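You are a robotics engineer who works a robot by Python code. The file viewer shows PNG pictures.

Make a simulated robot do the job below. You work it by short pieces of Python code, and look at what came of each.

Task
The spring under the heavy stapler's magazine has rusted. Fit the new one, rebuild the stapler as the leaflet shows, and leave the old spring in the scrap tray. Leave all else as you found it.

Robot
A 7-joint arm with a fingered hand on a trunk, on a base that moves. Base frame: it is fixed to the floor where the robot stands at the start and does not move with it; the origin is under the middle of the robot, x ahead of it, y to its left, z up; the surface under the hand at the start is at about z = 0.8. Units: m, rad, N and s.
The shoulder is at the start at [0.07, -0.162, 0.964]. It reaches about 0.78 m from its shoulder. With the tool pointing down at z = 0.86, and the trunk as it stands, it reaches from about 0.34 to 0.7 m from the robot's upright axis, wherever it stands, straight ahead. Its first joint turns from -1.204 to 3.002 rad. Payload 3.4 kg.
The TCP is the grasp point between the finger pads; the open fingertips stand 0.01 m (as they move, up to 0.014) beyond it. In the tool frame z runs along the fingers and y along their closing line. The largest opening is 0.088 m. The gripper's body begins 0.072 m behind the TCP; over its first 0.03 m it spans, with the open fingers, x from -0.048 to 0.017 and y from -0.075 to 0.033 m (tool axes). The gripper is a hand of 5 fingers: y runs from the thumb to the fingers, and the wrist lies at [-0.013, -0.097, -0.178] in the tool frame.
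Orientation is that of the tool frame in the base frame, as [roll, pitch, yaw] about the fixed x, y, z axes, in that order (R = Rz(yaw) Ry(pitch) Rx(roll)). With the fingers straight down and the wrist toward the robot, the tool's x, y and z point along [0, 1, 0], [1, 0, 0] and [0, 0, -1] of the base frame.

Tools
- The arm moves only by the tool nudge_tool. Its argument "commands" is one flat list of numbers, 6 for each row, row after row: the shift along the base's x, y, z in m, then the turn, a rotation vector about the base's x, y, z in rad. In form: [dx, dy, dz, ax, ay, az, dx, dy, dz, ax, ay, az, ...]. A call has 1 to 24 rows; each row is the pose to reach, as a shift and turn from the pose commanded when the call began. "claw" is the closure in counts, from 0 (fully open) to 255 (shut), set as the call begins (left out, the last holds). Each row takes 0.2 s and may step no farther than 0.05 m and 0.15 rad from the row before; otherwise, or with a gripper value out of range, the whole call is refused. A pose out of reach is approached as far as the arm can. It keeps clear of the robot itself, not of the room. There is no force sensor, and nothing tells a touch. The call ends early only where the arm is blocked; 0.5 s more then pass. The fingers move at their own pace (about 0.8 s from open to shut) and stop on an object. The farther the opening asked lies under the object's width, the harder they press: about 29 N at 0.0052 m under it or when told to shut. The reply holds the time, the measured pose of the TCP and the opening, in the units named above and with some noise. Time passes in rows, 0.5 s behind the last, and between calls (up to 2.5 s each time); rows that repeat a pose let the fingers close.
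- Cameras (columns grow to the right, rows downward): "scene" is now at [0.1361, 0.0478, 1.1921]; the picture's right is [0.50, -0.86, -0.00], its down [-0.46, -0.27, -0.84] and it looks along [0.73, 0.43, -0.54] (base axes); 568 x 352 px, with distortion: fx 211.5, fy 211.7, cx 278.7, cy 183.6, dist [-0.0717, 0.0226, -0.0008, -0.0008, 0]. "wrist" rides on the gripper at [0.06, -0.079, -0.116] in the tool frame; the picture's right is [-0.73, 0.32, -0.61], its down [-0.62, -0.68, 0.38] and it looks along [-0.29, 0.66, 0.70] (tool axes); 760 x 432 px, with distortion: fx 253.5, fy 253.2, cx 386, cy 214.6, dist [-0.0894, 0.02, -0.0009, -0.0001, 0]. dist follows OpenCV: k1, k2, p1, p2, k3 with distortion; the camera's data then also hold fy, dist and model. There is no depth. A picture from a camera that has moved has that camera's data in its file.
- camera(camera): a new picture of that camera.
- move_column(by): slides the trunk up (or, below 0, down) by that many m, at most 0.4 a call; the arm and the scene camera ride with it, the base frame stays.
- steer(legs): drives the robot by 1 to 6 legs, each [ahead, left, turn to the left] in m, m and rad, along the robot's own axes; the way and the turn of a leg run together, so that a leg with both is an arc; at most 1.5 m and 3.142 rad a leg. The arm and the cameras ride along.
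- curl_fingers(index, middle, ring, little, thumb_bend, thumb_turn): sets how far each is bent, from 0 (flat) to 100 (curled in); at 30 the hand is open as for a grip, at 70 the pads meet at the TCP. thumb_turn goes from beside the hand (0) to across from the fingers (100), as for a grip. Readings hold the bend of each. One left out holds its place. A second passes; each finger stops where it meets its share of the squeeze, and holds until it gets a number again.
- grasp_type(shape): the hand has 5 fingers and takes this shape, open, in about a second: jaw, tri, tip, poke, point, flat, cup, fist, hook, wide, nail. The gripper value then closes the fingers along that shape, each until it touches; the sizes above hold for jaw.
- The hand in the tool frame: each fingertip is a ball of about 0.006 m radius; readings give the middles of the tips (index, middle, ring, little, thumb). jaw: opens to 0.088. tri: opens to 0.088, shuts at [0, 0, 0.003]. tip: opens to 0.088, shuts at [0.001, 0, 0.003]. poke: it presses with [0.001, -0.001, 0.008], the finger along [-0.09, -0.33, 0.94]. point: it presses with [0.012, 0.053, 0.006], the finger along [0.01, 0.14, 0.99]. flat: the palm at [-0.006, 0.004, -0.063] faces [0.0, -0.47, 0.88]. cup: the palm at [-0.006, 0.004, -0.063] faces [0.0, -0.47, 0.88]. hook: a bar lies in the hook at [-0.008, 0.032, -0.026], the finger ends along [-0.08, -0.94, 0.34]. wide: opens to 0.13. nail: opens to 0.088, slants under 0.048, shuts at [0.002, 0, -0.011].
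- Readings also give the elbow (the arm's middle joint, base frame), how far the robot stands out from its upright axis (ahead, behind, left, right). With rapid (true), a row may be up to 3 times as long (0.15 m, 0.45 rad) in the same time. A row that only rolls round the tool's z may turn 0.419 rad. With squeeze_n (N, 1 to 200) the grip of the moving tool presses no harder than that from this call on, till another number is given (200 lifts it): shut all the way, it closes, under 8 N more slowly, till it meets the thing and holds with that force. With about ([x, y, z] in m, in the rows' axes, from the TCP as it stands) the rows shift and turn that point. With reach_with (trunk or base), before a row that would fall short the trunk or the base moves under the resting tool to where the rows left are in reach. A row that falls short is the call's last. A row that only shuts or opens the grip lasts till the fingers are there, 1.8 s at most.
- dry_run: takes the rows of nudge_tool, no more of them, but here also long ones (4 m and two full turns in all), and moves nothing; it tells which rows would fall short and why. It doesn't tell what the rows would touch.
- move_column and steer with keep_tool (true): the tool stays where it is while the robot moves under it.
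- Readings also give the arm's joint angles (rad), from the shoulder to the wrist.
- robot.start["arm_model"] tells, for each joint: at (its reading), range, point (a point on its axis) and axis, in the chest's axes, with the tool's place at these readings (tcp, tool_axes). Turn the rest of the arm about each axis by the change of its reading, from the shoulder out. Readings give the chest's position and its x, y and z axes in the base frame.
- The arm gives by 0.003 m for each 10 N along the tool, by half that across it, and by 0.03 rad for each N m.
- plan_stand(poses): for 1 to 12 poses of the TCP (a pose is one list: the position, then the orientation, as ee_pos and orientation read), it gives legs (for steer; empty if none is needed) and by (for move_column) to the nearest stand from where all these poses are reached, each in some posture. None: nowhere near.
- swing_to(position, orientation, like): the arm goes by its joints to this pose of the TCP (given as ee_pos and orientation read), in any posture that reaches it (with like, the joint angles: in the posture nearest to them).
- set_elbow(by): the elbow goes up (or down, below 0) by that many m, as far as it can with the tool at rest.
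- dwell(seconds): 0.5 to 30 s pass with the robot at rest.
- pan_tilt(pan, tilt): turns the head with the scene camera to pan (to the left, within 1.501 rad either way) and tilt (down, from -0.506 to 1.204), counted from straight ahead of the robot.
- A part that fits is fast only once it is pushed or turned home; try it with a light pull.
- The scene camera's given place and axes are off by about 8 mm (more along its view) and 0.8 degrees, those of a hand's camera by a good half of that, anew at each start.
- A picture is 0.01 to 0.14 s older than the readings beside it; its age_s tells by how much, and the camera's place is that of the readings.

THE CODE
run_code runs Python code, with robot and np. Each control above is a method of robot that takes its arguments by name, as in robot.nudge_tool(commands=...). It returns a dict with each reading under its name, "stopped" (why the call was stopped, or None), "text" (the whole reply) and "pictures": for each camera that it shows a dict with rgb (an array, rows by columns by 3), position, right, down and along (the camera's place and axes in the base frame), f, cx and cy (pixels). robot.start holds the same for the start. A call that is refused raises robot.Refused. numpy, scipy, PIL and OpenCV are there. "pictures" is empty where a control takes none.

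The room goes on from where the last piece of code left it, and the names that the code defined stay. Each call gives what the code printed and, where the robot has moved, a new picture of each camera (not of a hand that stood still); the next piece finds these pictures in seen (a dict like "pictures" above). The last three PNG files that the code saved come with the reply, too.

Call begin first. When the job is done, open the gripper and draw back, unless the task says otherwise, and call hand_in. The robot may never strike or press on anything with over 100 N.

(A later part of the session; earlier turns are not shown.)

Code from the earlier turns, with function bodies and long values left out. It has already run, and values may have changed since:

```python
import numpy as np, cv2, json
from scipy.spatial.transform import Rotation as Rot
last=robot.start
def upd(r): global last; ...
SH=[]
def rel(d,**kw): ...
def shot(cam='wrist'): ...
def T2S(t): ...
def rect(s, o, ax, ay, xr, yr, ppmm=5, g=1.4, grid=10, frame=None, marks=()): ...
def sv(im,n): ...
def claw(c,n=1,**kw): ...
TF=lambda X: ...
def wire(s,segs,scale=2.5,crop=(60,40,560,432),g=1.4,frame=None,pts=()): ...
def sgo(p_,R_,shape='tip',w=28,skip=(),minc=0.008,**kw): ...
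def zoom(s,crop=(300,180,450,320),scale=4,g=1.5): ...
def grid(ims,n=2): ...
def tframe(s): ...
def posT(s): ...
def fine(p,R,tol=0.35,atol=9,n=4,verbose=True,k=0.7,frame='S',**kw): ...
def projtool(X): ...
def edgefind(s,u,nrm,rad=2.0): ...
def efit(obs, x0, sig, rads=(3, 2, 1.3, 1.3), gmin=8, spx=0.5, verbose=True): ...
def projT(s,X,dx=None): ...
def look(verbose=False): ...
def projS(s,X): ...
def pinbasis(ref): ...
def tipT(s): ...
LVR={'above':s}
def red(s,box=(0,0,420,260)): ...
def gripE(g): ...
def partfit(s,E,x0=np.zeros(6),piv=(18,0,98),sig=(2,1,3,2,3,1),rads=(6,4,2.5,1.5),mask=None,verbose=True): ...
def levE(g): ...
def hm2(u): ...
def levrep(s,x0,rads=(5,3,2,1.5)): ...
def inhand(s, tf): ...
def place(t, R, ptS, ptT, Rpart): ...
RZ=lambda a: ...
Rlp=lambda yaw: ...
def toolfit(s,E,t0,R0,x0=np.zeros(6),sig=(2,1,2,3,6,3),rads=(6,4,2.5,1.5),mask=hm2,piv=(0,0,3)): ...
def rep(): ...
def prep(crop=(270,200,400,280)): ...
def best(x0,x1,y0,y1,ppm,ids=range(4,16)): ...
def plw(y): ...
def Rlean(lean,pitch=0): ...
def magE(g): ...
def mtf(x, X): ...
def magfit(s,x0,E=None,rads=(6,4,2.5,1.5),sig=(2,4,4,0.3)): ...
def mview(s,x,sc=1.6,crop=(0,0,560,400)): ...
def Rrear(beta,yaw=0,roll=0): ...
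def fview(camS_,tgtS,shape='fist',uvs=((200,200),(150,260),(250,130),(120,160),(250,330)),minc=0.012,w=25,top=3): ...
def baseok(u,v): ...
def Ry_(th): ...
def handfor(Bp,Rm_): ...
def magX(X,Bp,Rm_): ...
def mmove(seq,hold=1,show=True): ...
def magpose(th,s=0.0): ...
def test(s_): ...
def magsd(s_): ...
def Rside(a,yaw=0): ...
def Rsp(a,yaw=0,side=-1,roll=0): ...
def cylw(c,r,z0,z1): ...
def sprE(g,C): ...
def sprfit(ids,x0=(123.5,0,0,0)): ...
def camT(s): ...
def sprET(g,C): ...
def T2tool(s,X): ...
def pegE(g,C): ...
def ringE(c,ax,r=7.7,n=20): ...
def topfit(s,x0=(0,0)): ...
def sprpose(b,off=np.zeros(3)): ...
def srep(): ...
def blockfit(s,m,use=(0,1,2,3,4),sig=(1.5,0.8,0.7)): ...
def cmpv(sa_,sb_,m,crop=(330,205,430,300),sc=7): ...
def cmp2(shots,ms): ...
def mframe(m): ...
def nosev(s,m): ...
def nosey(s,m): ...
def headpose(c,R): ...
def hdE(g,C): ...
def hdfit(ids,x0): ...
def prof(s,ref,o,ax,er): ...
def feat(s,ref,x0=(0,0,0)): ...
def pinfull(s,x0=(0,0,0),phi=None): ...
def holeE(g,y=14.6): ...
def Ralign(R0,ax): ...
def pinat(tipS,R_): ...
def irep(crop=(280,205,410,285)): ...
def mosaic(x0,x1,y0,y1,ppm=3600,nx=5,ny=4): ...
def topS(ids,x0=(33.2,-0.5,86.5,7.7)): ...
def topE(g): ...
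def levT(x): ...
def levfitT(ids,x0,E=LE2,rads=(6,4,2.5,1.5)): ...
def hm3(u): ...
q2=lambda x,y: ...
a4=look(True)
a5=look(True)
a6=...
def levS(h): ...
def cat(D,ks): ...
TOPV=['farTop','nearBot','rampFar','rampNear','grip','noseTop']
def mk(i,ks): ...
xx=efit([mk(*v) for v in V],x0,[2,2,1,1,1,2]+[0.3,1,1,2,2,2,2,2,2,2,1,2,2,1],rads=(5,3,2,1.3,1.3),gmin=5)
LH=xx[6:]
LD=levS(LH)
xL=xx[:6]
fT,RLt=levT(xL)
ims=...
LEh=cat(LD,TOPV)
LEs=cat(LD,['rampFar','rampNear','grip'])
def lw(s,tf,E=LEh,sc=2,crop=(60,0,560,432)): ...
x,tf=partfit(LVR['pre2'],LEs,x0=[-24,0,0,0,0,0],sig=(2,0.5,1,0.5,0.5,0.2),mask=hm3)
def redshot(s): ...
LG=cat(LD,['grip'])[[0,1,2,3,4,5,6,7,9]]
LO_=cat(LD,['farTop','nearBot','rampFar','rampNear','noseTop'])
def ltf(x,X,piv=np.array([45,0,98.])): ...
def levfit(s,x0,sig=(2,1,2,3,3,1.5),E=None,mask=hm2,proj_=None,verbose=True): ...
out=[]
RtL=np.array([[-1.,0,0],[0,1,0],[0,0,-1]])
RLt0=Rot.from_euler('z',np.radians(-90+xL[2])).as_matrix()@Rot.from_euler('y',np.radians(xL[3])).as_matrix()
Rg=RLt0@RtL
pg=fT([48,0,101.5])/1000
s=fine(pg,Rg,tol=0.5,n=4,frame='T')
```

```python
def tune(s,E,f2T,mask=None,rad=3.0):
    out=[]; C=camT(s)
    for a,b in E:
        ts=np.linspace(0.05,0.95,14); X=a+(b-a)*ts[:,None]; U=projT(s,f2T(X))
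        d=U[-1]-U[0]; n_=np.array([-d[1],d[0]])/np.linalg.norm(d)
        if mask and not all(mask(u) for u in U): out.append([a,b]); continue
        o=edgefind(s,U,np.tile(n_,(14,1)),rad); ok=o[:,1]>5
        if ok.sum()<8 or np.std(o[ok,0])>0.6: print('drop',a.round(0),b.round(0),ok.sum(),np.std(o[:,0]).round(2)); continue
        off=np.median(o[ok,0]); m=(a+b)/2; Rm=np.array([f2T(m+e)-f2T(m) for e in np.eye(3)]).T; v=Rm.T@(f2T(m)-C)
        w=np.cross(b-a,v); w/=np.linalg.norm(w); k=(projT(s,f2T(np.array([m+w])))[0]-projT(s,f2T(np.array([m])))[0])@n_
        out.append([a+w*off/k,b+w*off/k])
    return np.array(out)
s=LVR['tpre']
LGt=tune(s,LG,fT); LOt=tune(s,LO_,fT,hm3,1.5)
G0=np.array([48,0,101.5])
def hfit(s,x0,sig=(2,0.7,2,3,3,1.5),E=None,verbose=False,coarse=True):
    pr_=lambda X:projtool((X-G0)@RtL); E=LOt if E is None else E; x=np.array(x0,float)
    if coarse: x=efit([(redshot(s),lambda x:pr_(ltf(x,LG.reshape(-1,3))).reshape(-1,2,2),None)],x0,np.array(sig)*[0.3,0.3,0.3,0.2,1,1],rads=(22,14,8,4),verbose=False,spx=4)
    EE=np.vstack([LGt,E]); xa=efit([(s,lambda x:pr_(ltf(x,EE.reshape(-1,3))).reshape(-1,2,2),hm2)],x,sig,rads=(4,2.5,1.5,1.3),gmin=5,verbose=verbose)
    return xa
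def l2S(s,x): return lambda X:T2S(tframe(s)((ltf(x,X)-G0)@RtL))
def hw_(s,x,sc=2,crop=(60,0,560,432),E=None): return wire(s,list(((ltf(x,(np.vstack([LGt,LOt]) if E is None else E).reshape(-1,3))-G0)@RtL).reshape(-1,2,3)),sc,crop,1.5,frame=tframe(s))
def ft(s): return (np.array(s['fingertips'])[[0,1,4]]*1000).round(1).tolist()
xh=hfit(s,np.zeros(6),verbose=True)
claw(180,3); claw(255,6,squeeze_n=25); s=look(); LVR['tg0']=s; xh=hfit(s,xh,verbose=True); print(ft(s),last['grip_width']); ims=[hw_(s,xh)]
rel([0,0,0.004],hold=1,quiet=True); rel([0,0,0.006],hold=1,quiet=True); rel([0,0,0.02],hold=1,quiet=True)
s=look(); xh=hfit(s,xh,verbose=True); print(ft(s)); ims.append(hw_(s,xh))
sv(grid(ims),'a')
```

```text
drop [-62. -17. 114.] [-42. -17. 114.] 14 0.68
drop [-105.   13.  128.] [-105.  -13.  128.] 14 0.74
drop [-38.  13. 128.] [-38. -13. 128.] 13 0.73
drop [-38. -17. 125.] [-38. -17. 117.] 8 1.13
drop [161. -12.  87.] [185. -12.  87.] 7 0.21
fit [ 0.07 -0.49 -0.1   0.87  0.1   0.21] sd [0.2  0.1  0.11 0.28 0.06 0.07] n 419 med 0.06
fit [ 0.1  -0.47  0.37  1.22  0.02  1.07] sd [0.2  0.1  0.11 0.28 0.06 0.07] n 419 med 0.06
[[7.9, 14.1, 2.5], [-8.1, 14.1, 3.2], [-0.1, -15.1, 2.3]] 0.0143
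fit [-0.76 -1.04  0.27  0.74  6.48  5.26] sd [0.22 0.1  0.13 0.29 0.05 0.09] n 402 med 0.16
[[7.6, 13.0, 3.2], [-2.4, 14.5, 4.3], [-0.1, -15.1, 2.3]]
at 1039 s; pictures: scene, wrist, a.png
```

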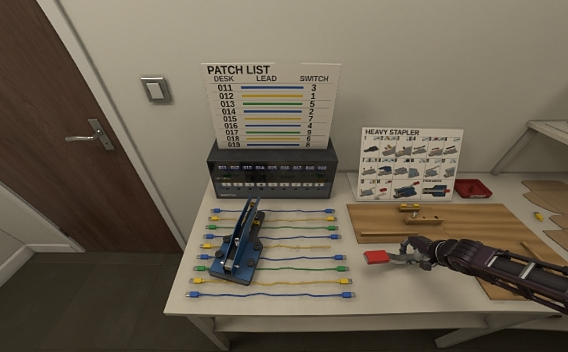

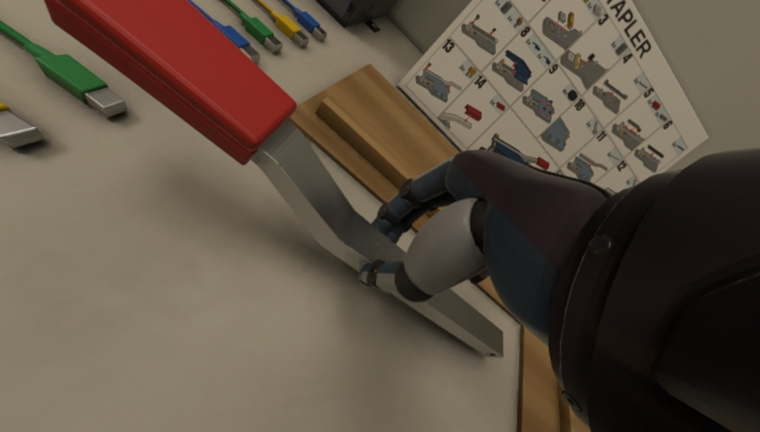

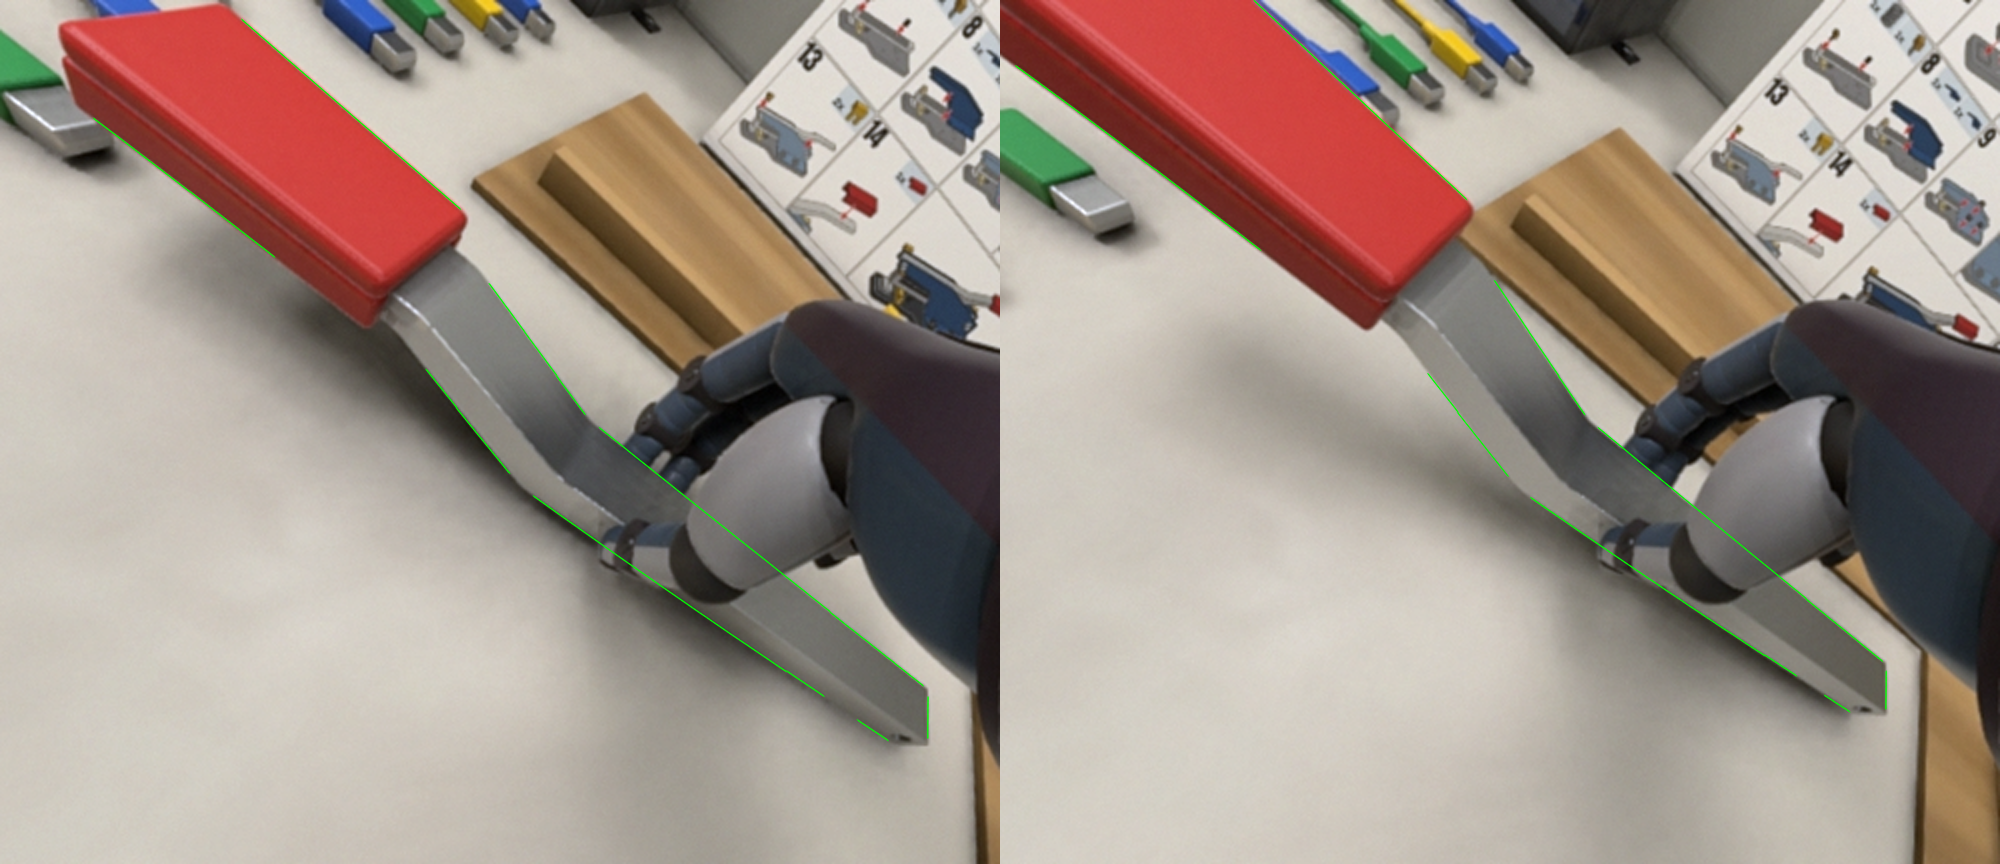

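```python
rel([0,0,-0.02],hold=1,quiet=True); rel([0,0,-0.009],hold=1,quiet=True); s=look(); xh=hfit(s,xh,verbose=True); print(ft(s),posT(s))
rel([0,0,-0.001],hold=1,quiet=True)
claw(180,3); claw(145,3); s=look(); xh=hfit(s,xh,verbose=True); print(ft(s))
def l2T(s,x): return lambda X:tframe(s)((ltf(x,X)-G0)@RtL)*1000
f_=l2T(s,xh); o_=f_([45,0,102.5]); Rn=np.array([f_(np.array([45,0,102.5])+e)-o_ for e in np.eye(3)]).T
print(o_,Rot.from_matrix(Rn).as_euler('ZYX',degrees=True))
sv(hw_(s,xh),'a')
```

```text
fit [-1.13  0.9  -2.15  0.17  5.29 -0.81] sd [0.24 0.24 0.29 0.37 0.21 0.2 ] n 217 med 0.16
[[8.1, 14.3, 3.0], [-7.2, 12.7, 2.8], [3.4, -16.2, 2.5]] [ 544.1163 -296.1299  822.3758]
fit [-0.38 -0.16  0.09  0.78  0.08  2.72] sd [0.2  0.1  0.11 0.28 0.06 0.07] n 417 med 0.07
[[7.7, 25.3, 4.0], [-7.0, 24.7, 3.9], [-0.4, -26.7, 2.7]]
[ 543.2696 -292.7375  823.1464] [-84.7479   2.6161   0.9963]
at 1045 s; pictures: scene, wrist, a.png
```

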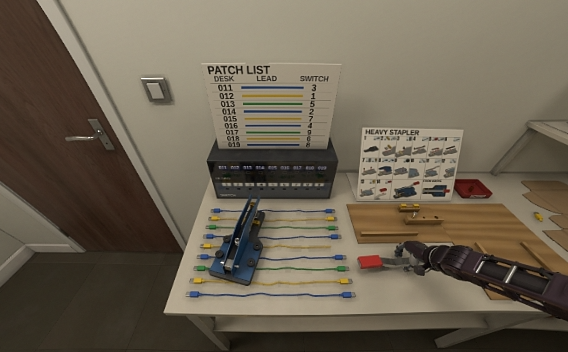

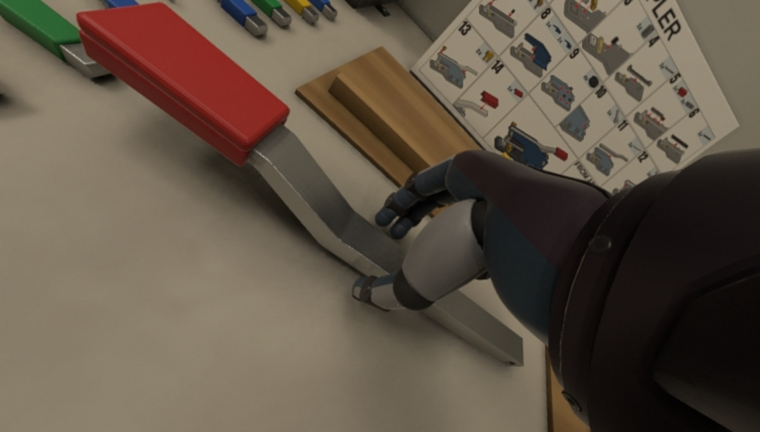

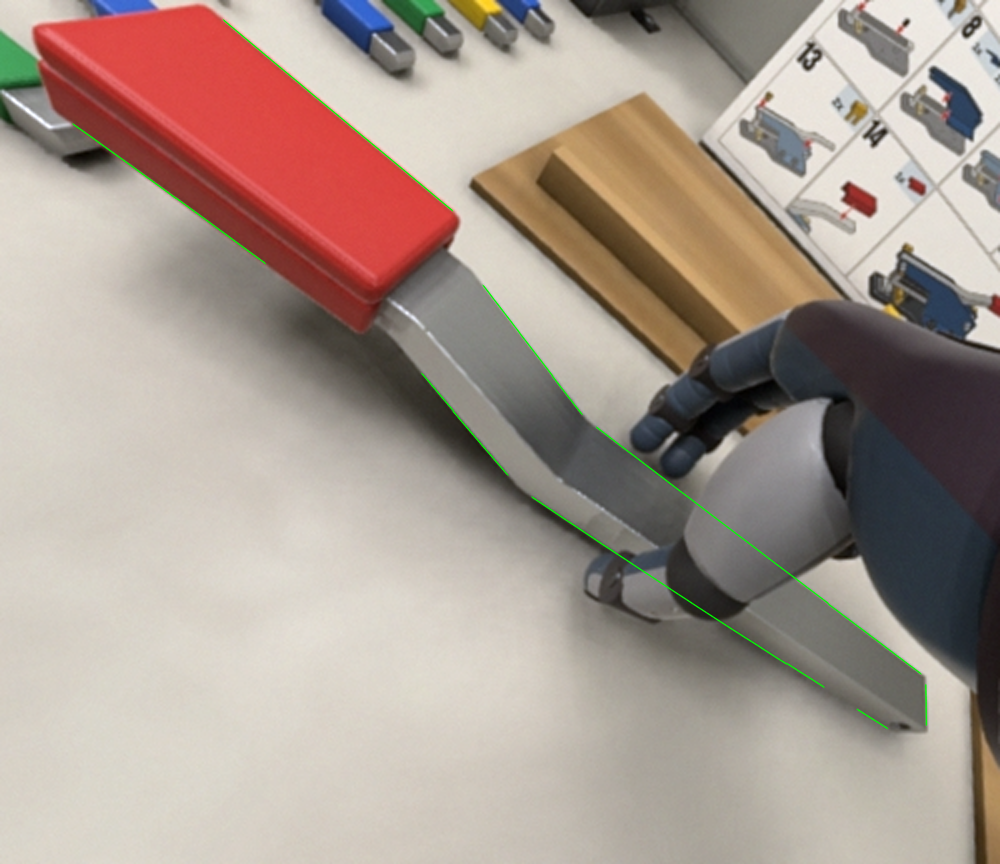

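```python
fT2=f_; e_=Rot.from_matrix(Rn).as_euler('ZYX'); Rn0=Rot.from_euler('ZYX',[e_[0],e_[1],0]).as_matrix()
G0=np.array([63,0,101.5]); Rg=Rn0@RtL; pg=fT2(G0)/1000
s=fine(pg,Rg,tol=0.5,n=3,frame='T'); LVR['tpre2']=s
xh=hfit(s,np.zeros(6),verbose=True)
claw(180,3); claw(255,6,squeeze_n=25); s=look(); LVR['tg1']=s; xh=hfit(s,xh,verbose=True); print(ft(s),last['grip_width']); ims=[hw_(s,xh)]
rel([0,0,0.004],hold=1,quiet=True); rel([0,0,0.006],hold=1,quiet=True); rel([0,0,0.02],hold=1,quiet=True)
s=look(); xh=hfit(s,xh,verbose=True); print(ft(s)); ims.append(hw_(s,xh))
upd(robot.dwell(seconds=3)); s=look(); xh=hfit(s,xh,verbose=True); print(ft(s))
sv(grid(ims),'a')
```

```text
fine 466 n 279 errT [ 0.86 -0.84  0.52] [ 0.5 -0.9 -4.1]
 fine 467 n 293 errT [-0.93 -0.3  -0.05] [ 0.2 -0.9 -1.8]
 fine 468 n 307 errT [-1.12 -0.59 -0.02] [ 0.7 -0.8 -2. ]
fit [-1.58 -0.2   0.4   0.9  -0.01  0.22] sd [0.8  0.17 0.24 0.31 0.15 0.13] n 279 med 0.09
fit [-1.6  -2.14  0.45  1.23  0.06  4.26] sd [0.95 0.18 0.26 0.33 0.16 0.14] n 283 med 0.08
[[8.3, 13.2, 2.9], [-4.3, 14.2, 2.7], [-0.1, -16.4, 2.5]] 0.0129
fit [-1.16 -1.59  2.02  3.55 -2.8   2.35] sd [0.82 0.26 0.23 0.97 0.14 0.18] n 129 med 0.4
[[4.8, 14.9, 4.6], [-9.3, 12.4, 2.7], [4.6, -15.1, 2.0]]
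fit [-2.06 -1.2   2.41  3.9  -1.8   2.45] sd [1.69 0.43 0.68 0.57 0.43 0.28] n 124 med 0.41
[[8.0, 13.9, 4.1], [-9.3, 14.0, 3.3], [-1.4, -15.2, 2.2]]
at 1055 s; pictures: scene, wrist, a.png
```

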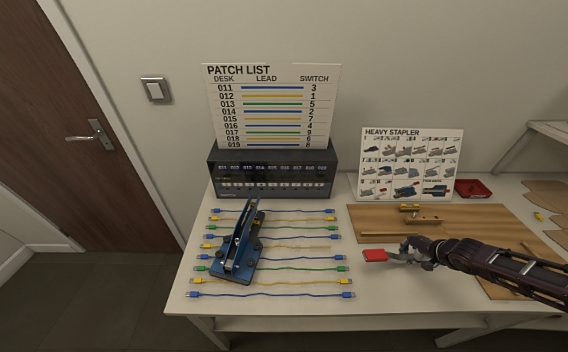

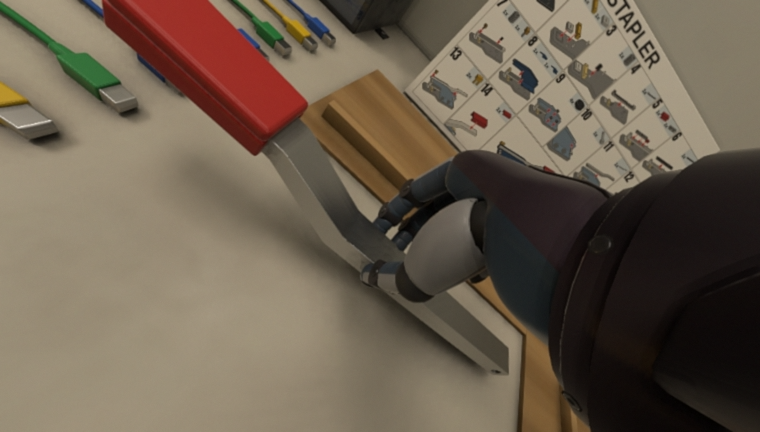

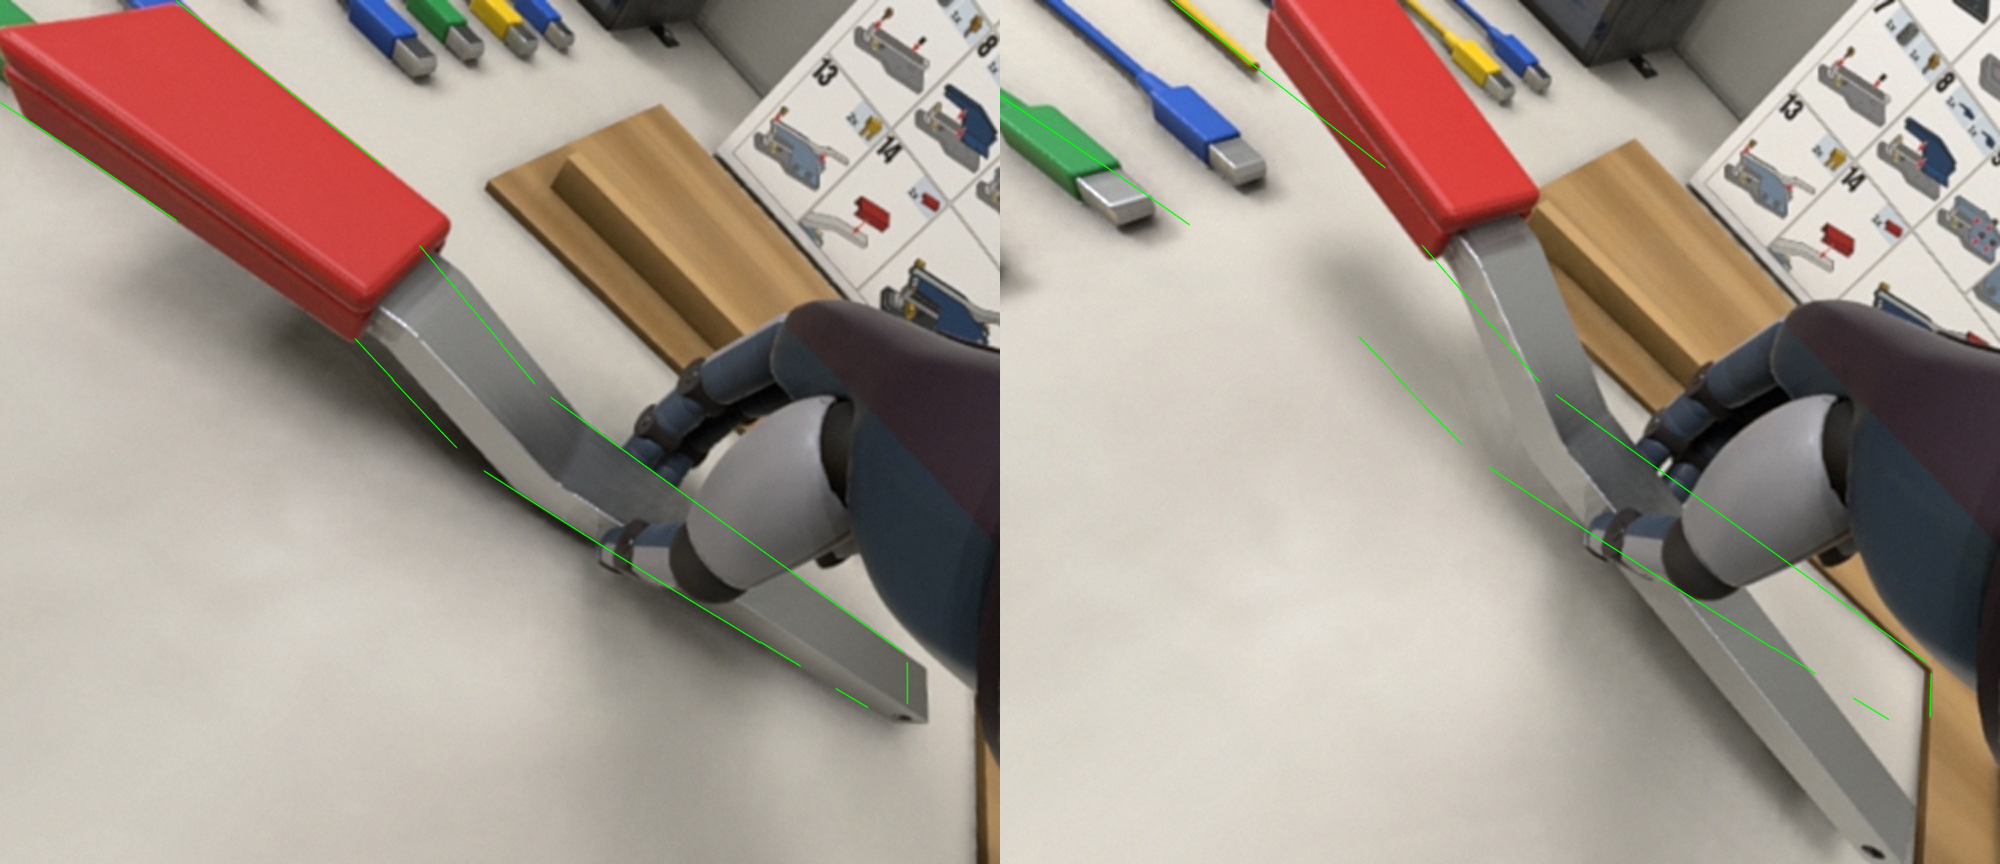

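```python
G0=np.array([48,0,101.5]); ims=[]
xh=np.array([0,0,0,0,6,-3.])
for i in range(4):
    s=shot(); xh=hfit(s,xh,verbose=True); print(ft(s),s['time_s'],l2T(s,xh)([214,0,87]).round(1)); ims.append(hw_(s,xh,1.6))
sv(grid(ims),'a')
```

```text
fit [ 1.36 -0.66  0.3  -1.07  4.98  0.3 ] sd [0.21 0.12 0.14 0.3  0.06 0.1 ] n 393 med 0.16
[[8.0, 13.9, 4.1], [-9.3, 14.0, 3.3], [-1.4, -15.2, 2.2]] 1054.8 [ 557.6 -460.1  814.3]
fit [ 1.44 -0.69  0.33 -1.13  4.99  0.33] sd [0.21 0.12 0.14 0.31 0.06 0.1 ] n 393 med 0.15
[[8.0, 13.9, 4.1], [-9.3, 14.0, 3.3], [-1.4, -15.2, 2.2]] 1054.8 [ 557.6 -460.2  814.3]
fit [ 1.39 -0.69  0.34 -1.11  4.98  0.32] sd [0.21 0.12 0.14 0.3  0.06 0.1 ] n 393 med 0.15
[[8.0, 13.9, 4.1], [-9.3, 14.0, 3.3], [-1.4, -15.2, 2.2]] 1054.8 [ 557.6 -460.1  814.4]
fit [ 1.43 -0.7   0.33 -1.15  4.99  0.33] sd [0.21 0.12 0.14 0.3  0.06 0.1 ] n 393 med 0.14
[[8.0, 13.9, 4.1], [-9.3, 14.0, 3.3], [-1.4, -15.2, 2.2]] 1054.8 [ 557.6 -460.2  814.3]
at 1055 s; pictures: a.png
```

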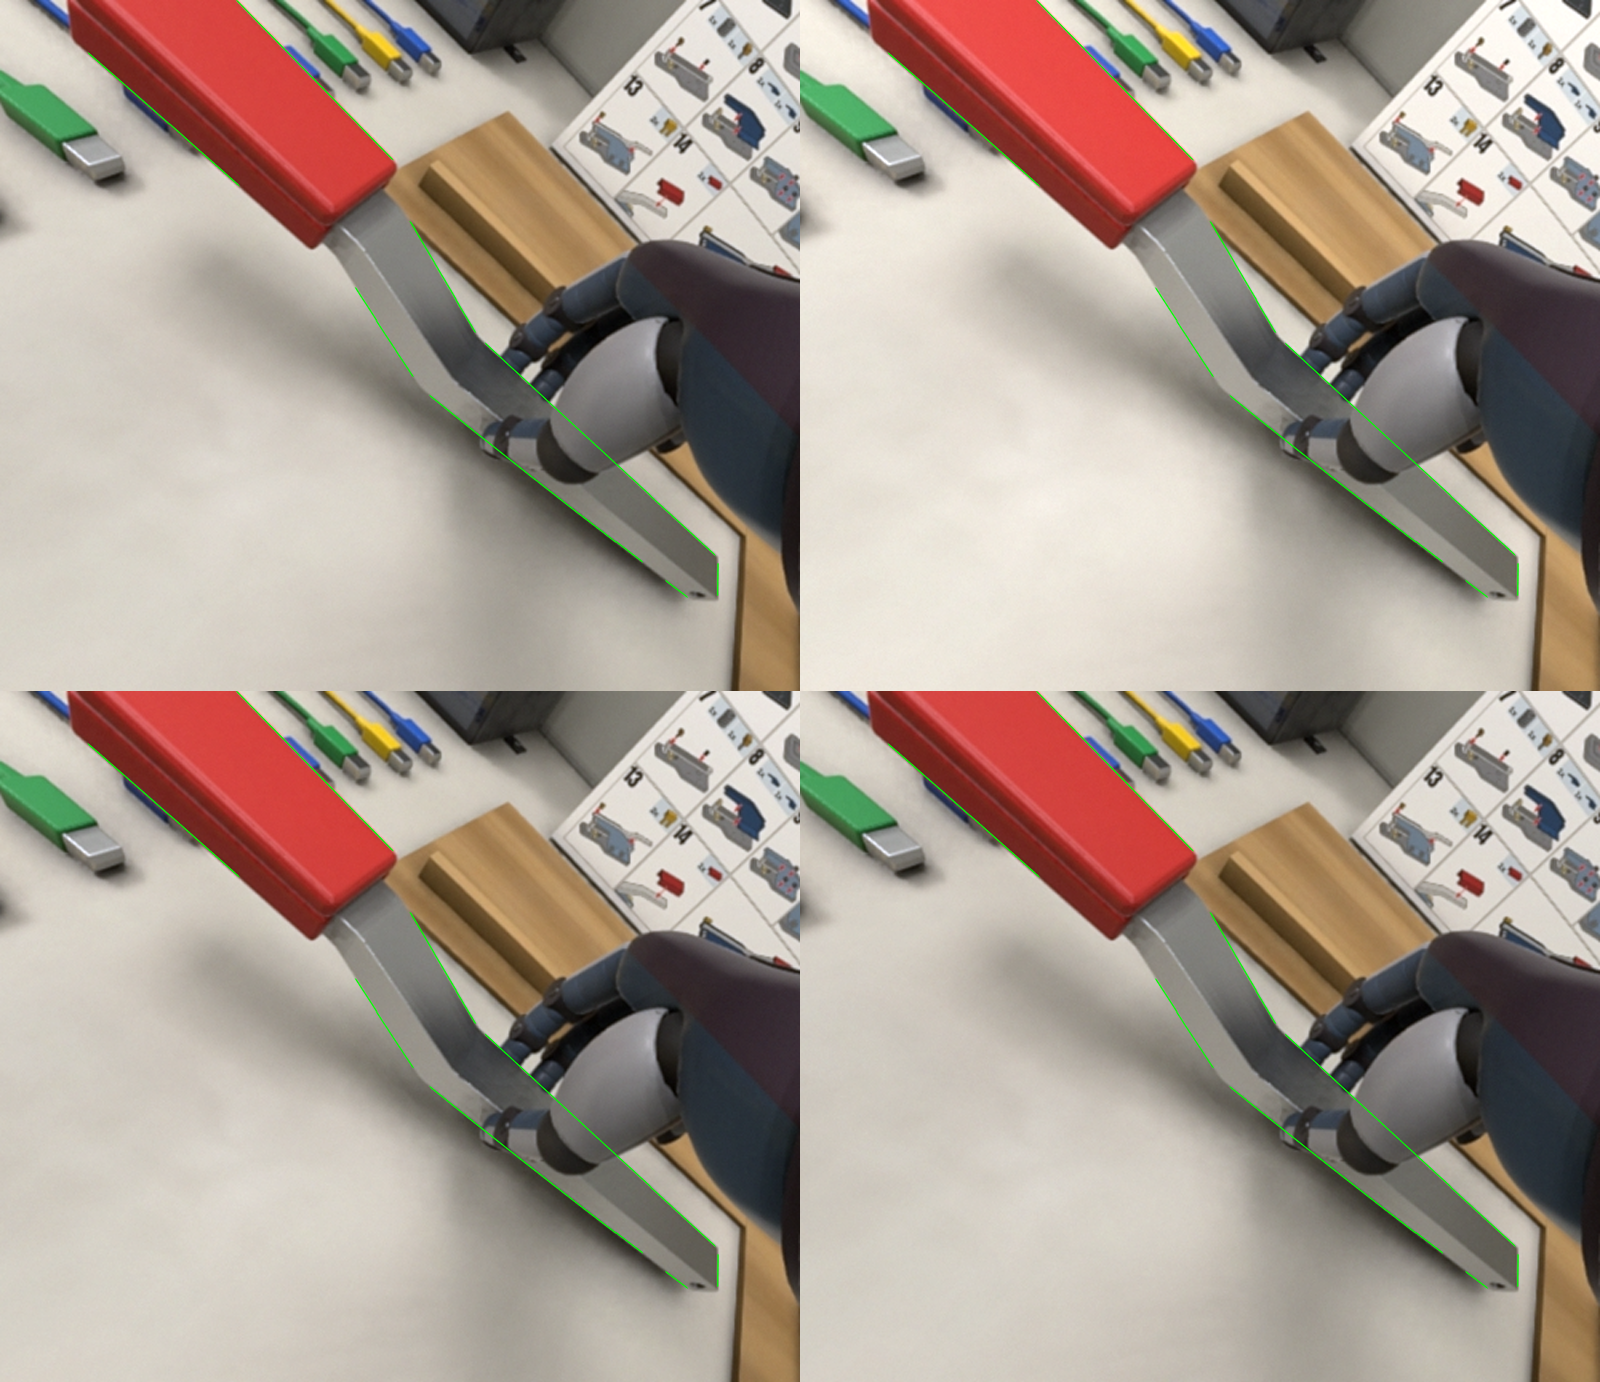

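```python
def hfit2(s,xprev):
    best_=None
    for dy in (0,-6,6,-12,12):
        x0=np.array(xprev,float); x0[5]+=dy
        try: x=hfit(s,x0)
        except Exception: continue
        EE=np.vstack([LGt,LOt]); S_=projtool((ltf(x,EE.reshape(-1,3))-G0)@RtL).reshape(-1,2,2); m=S_.mean(1); d=S_[:,1]-S_[:,0]; n_=np.c_[-d[:,1],d[:,0]]/np.linalg.norm(d,axis=1)[:,None]
        ok=[k for k in range(len(m)) if hm2(m[k]) and 4<m[k,1]<427 and m[k,0]>4]; o=edgefind(s,m[ok],n_[ok],1.5); sc=((np.abs(o[:,0])<0.7)&(o[:,1]>5)).mean()
        if best_ is None or sc>best_[0]: best_=(sc,x)
        if sc>0.7: break
    return best_[1],best_[0]
for i in range(6):
    upd(robot.dwell(seconds=0.5)); s=shot(); xh,sc=hfit2(s,xh); print(s['time_s'],xh.round(1),round(sc,2),ft(s))
```

```text
1055.3 [ 1.4 -0.7  0.3 -1.2  5.1  0.3] 0.86 [[8.0, 13.9, 4.1], [-9.3, 14.0, 3.3], [-1.4, -15.2, 2.2]]
1055.8 [ 1.8 -2.1  0.7 -0.6  7.8  8.8] 0.95 [[10.2, 11.3, 3.3], [-9.3, 14.0, 3.3], [-4.1, -16.4, 1.8]]
1056.3 [ 2.1 -1.6  0.4 -0.8  5.1  5. ] 0.95 [[8.1, 12.1, 4.0], [-9.3, 14.0, 3.3], [-1.8, -16.0, 2.2]]
1056.8 [ 1.7 -1.6  0.4 -0.4  5.8  3.4] 0.86 [[9.2, 13.2, 2.7], [-9.3, 14.0, 3.3], [-1.6, -16.2, 2.1]]
1057.4 [  0.9  -1.6   0.1   1.    4.5 -13. ] 0.96 [[4.8, 14.3, 2.9], [-10.5, 11.4, 3.2], [3.1, -17.1, 3.1]]
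1057.9 [ 0.2 -1.5  0.1 -2.1  9.5  5.1] 0.9 [[9.1, 13.0, 3.3], [-5.8, 14.5, 3.6], [-1.1, -16.3, 1.3]]
at 1058 s; pictures: scene, wrist
```

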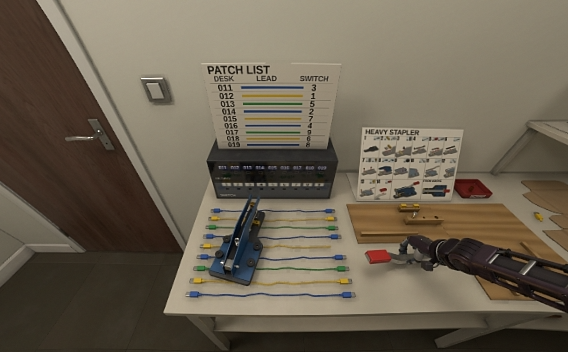

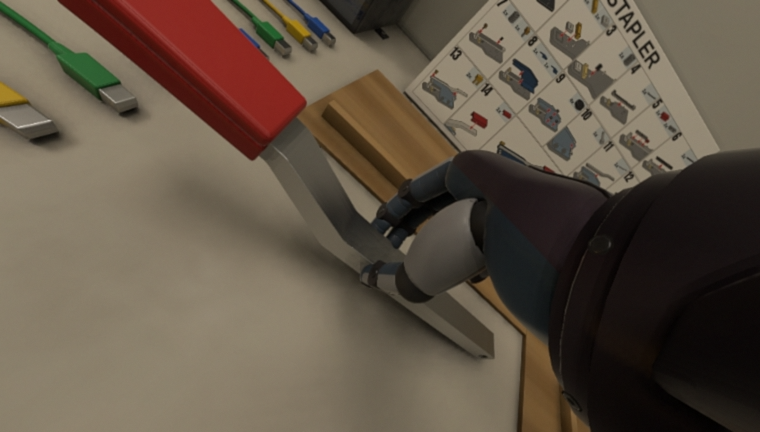

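```python
rel([0,0,-0.02],hold=1,quiet=True); rel([0,0,-0.0095],hold=1,quiet=True)
claw(255,3,squeeze_n=10); claw(180,3); claw(145,3); s=look(); xh,sc=hfit2(s,np.zeros(6)); print(xh.round(1),sc,ft(s))
def levpose(s,x):
    f_=l2T(s,x); a_=np.array([45,0,102.5]); o_=f_(a_); Rn=np.array([f_(a_+e)-o_ for e in np.eye(3)]).T; return o_,Rn
o_,Rn=levpose(s,xh); print(o_,Rot.from_matrix(Rn).as_euler('ZYX',degrees=True))
e_=Rot.from_matrix(Rn).as_euler('ZYX'); Rn0=Rot.from_euler('ZYX',[e_[0],e_[1],0]).as_matrix()
G0=np.array([63,0,101.5]); Rg=Rn0@RtL; pg=(o_+Rn0@(G0-[45,0,102.5]))/1000; print(pg)
s=fine(pg,Rg,tol=0.6,n=3,frame='T'); LVR['tpre2']=s
xh,sc=hfit2(s,np.zeros(6)); print(xh.round(1),sc)
sv(hw_(s,xh),'a')
```

```text
[ 1.8 -1.4 -0.2  0.9 -0.   1.8] 1.0 [[6.2, 24.7, 3.6], [-6.9, 25.7, 3.6], [-0.2, -25.9, 3.3]]
[ 541.43   -294.132   823.4781] [-83.1607   2.6176   0.9698]
[ 0.5436 -0.3119  0.8217]
 fine 483 n 288 errT [-0.71 -0.01 -0.29] [ 1.  -0.4 -4.7]
 fine 484 n 291 errT [-0.68  0.06 -0.35] [ 1.1 -0.2 -4.8]
 fine 485 n 281 errT [0.02 0.12 0.18] [ 1.4  0.1 -4.9]
[ 0.5  0.1 -0.1  0.8 -0.1  0.3] 0.9473684210526315
at 1066 s; pictures: scene, wrist, a.png
```

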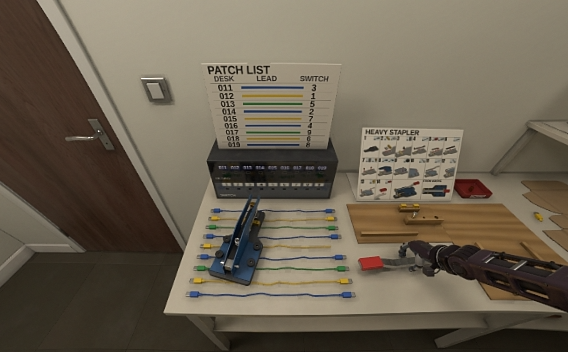

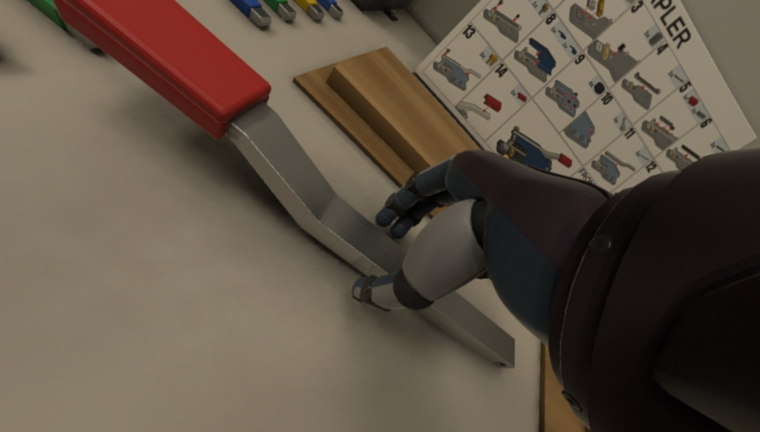

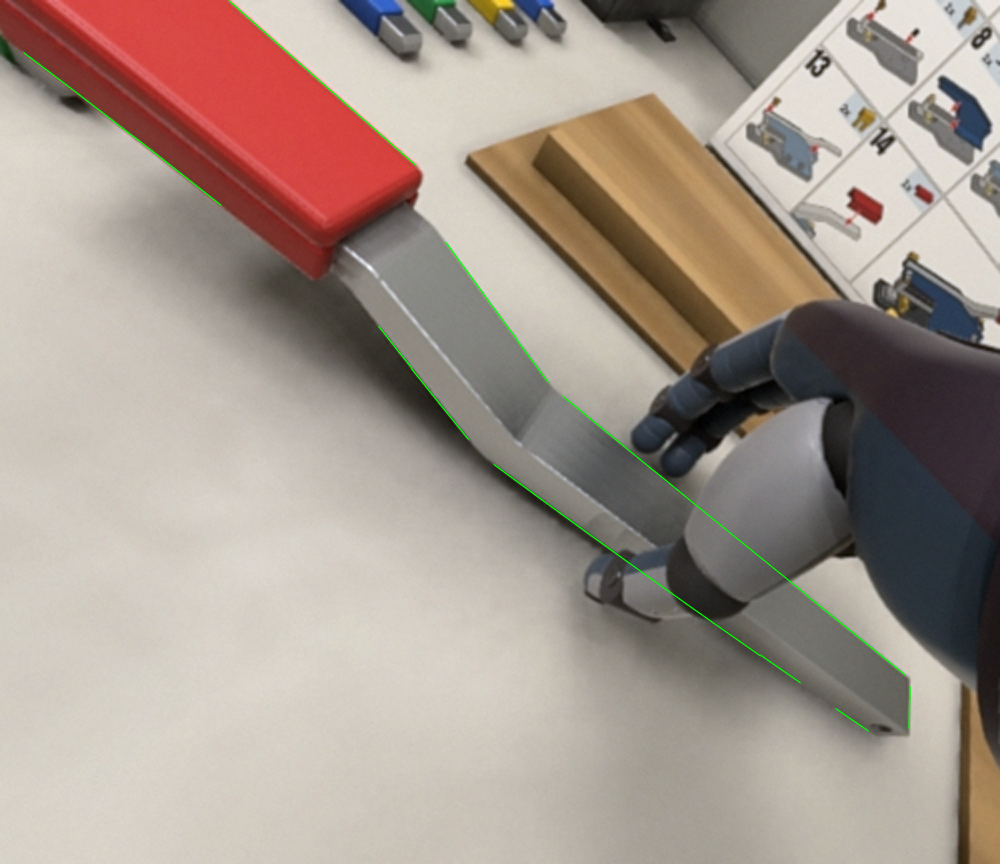

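```python
claw(180,3); claw(255,6,squeeze_n=14)
def samp(n,dt=0.5):
    global xh,s
    for i in range(n):
        upd(robot.dwell(seconds=dt)); s=shot(); xh,sc=hfit2(s,xh); print(s['time_s'],xh.round(1),round(sc,2),ft(s))
samp(1)
rel([0,0,0.004],hold=1,quiet=True); rel([0,0,0.006],hold=1,quiet=True); rel([0,0,0.01],hold=1,quiet=True)
samp(6)
sv(hw_(s,xh),'a')
```

```text
1068.8 [ 0.3 -0.8  0.2  1.3 -0.1  1.4] 1.0 [[7.8, 14.1, 3.1], [-6.9, 14.4, 3.2], [0.5, -16.2, 1.8]]
1071.2 [ 0.2 -1.  -0.5  2.1 -4.  -0.7] 0.95 [[7.8, 14.1, 3.1], [-6.9, 13.9, 4.9], [1.7, -16.9, 3.5]]
1071.7 [-0.1 -0.5 -0.7  2.1 -4.1 -2.3] 0.95 [[7.2, 15.3, 2.5], [-6.9, 13.9, 4.9], [1.9, -16.1, 3.2]]
1072.2 [ 0.3 -0.7 -0.8  2.  -4.1 -1.1] 0.95 [[7.4, 14.2, 3.0], [-6.9, 13.9, 4.9], [1.4, -15.9, 2.6]]
1072.8 [ 0.3 -0.7 -0.8  2.  -4.2 -1. ] 0.95 [[7.4, 14.2, 3.0], [-6.9, 13.9, 4.9], [1.4, -15.9, 2.6]]
1073.3 [ 0.3 -0.7 -0.9  2.  -4.1 -1. ] 0.95 [[7.4, 14.2, 3.0], [-6.9, 13.9, 4.9], [1.4, -15.9, 2.6]]
1073.8 [ 0.3 -0.3 -1.5  1.6 -3.7 -0.7] 1.0 [[7.4, 14.2, 3.0], [-6.9, 13.9, 4.9], [1.4, -15.9, 2.6]]
at 1074 s; pictures: scene, wrist, a.png
```

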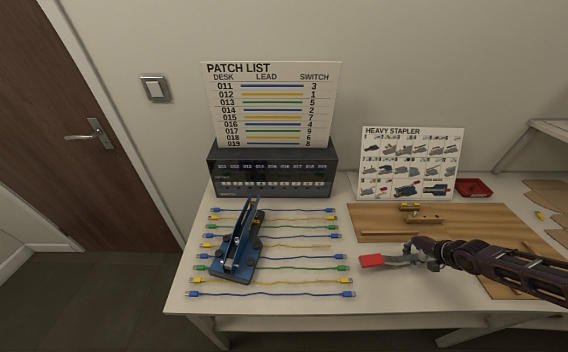

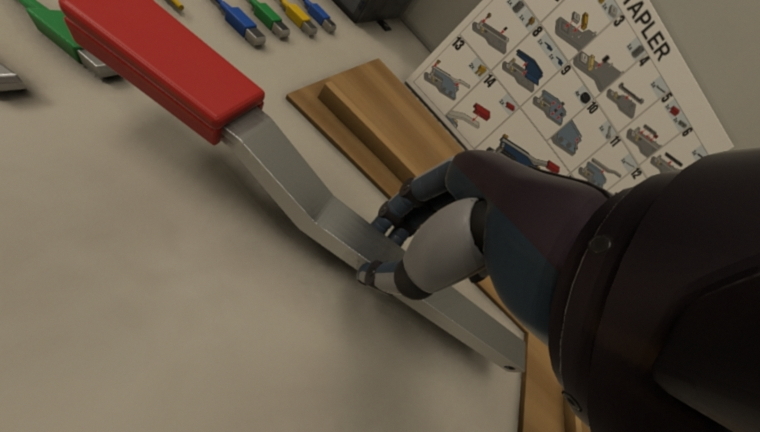

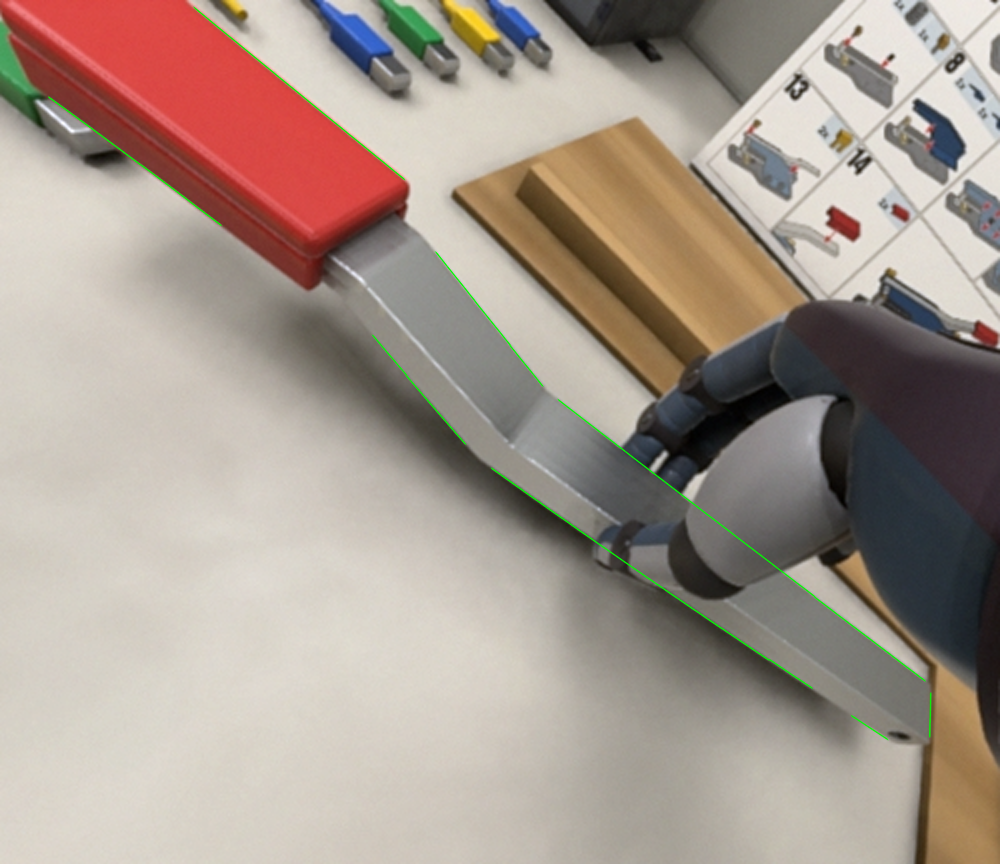

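```python
rel([0,0,-0.012],hold=1,quiet=True); rel([0,0,-0.0075],hold=1,quiet=True)
claw(180,3); claw(145,3); s=look(); xh,sc=hfit2(s,np.zeros(6)); print(xh.round(1),sc,ft(s))
o_,Rn=levpose(s,xh); print(o_,Rot.from_matrix(Rn).as_euler('ZYX',degrees=True))
e_=Rot.from_matrix(Rn).as_euler('ZYX'); Rn0=Rot.from_euler('ZYX',[e_[0],e_[1],0]).as_matrix()
G0=np.array([55.5,0,101.2]); Rg=Rn0@RtL; pg=(o_+Rn0@(G0-[45,0,102.5]))/1000; print(pg)
s=fine(pg,Rg,tol=0.5,n=4,frame='T'); LVR['tpre3']=s
xh,sc=hfit2(s,np.zeros(6)); print(xh.round(1),sc)
claw(180,3); claw(255,6,squeeze_n=14)
samp(1)
rel([0,0,0.004],hold=1,quiet=True); rel([0,0,0.006],hold=1,quiet=True); rel([0,0,0.01],hold=1,quiet=True)
samp(5)
sv(hw_(s,xh),'a')
```

```text
[ 0.7 -0.4  0.6  0.9 -0.1 -0.7] 1.0 [[6.6, 25.0, 3.0], [-7.7, 24.2, 3.4], [-0.4, -26.6, 1.7]]
[ 541.9598 -294.6404  823.4268] [-84.1561   2.6344   0.8851]
[ 0.543  -0.305   0.8216]
 fine 494 n 296 errT [-0.18  0.45 -0.86] [2.  0.3 4.2]
 fine 495 n 293 errT [ 0.49 -0.06 -0.19] [ 2.2 -0.2  4.2]
[-0.2 -0.4  0.1  0.9 -0.1 -0.3] 0.9545454545454546
1083.5 [-0.1 -0.1  0.3  0.4 -0.9 -0.2] 0.95 [[6.9, 15.2, 4.0], [-6.5, 15.4, 2.6], [0.3, -14.5, 2.3]]
1086.1 [ 0.2 -0.2  0.3  0.7 -1.5 -0.4] 1.0 [[6.9, 15.2, 4.0], [-6.5, 15.4, 2.6], [0.3, -14.5, 2.3]]
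1086.6 [ 0.2 -0.3  0.3  0.7 -1.5 -0.4] 1.0 [[6.9, 15.2, 4.0], [-6.5, 15.4, 2.6], [0.3, -14.5, 2.3]]
1087.1 [ 0.2 -0.3  0.3  0.7 -1.5 -0.4] 1.0 [[6.9, 15.2, 4.0], [-6.5, 15.4, 2.6], [0.3, -14.5, 2.3]]
1087.7 [ 0.2 -0.3  0.3  0.7 -1.5 -0.4] 1.0 [[6.9, 15.2, 4.0], [-6.5, 15.4, 2.6], [0.3, -14.5, 2.3]]
1088.2 [ 0.2 -0.3  0.3  0.7 -1.5 -0.4] 1.0 [[6.9, 15.2, 4.0], [-6.5, 15.4, 2.6], [0.3, -14.5, 2.3]]
at 1088 s; pictures: scene, wrist, a.png
```

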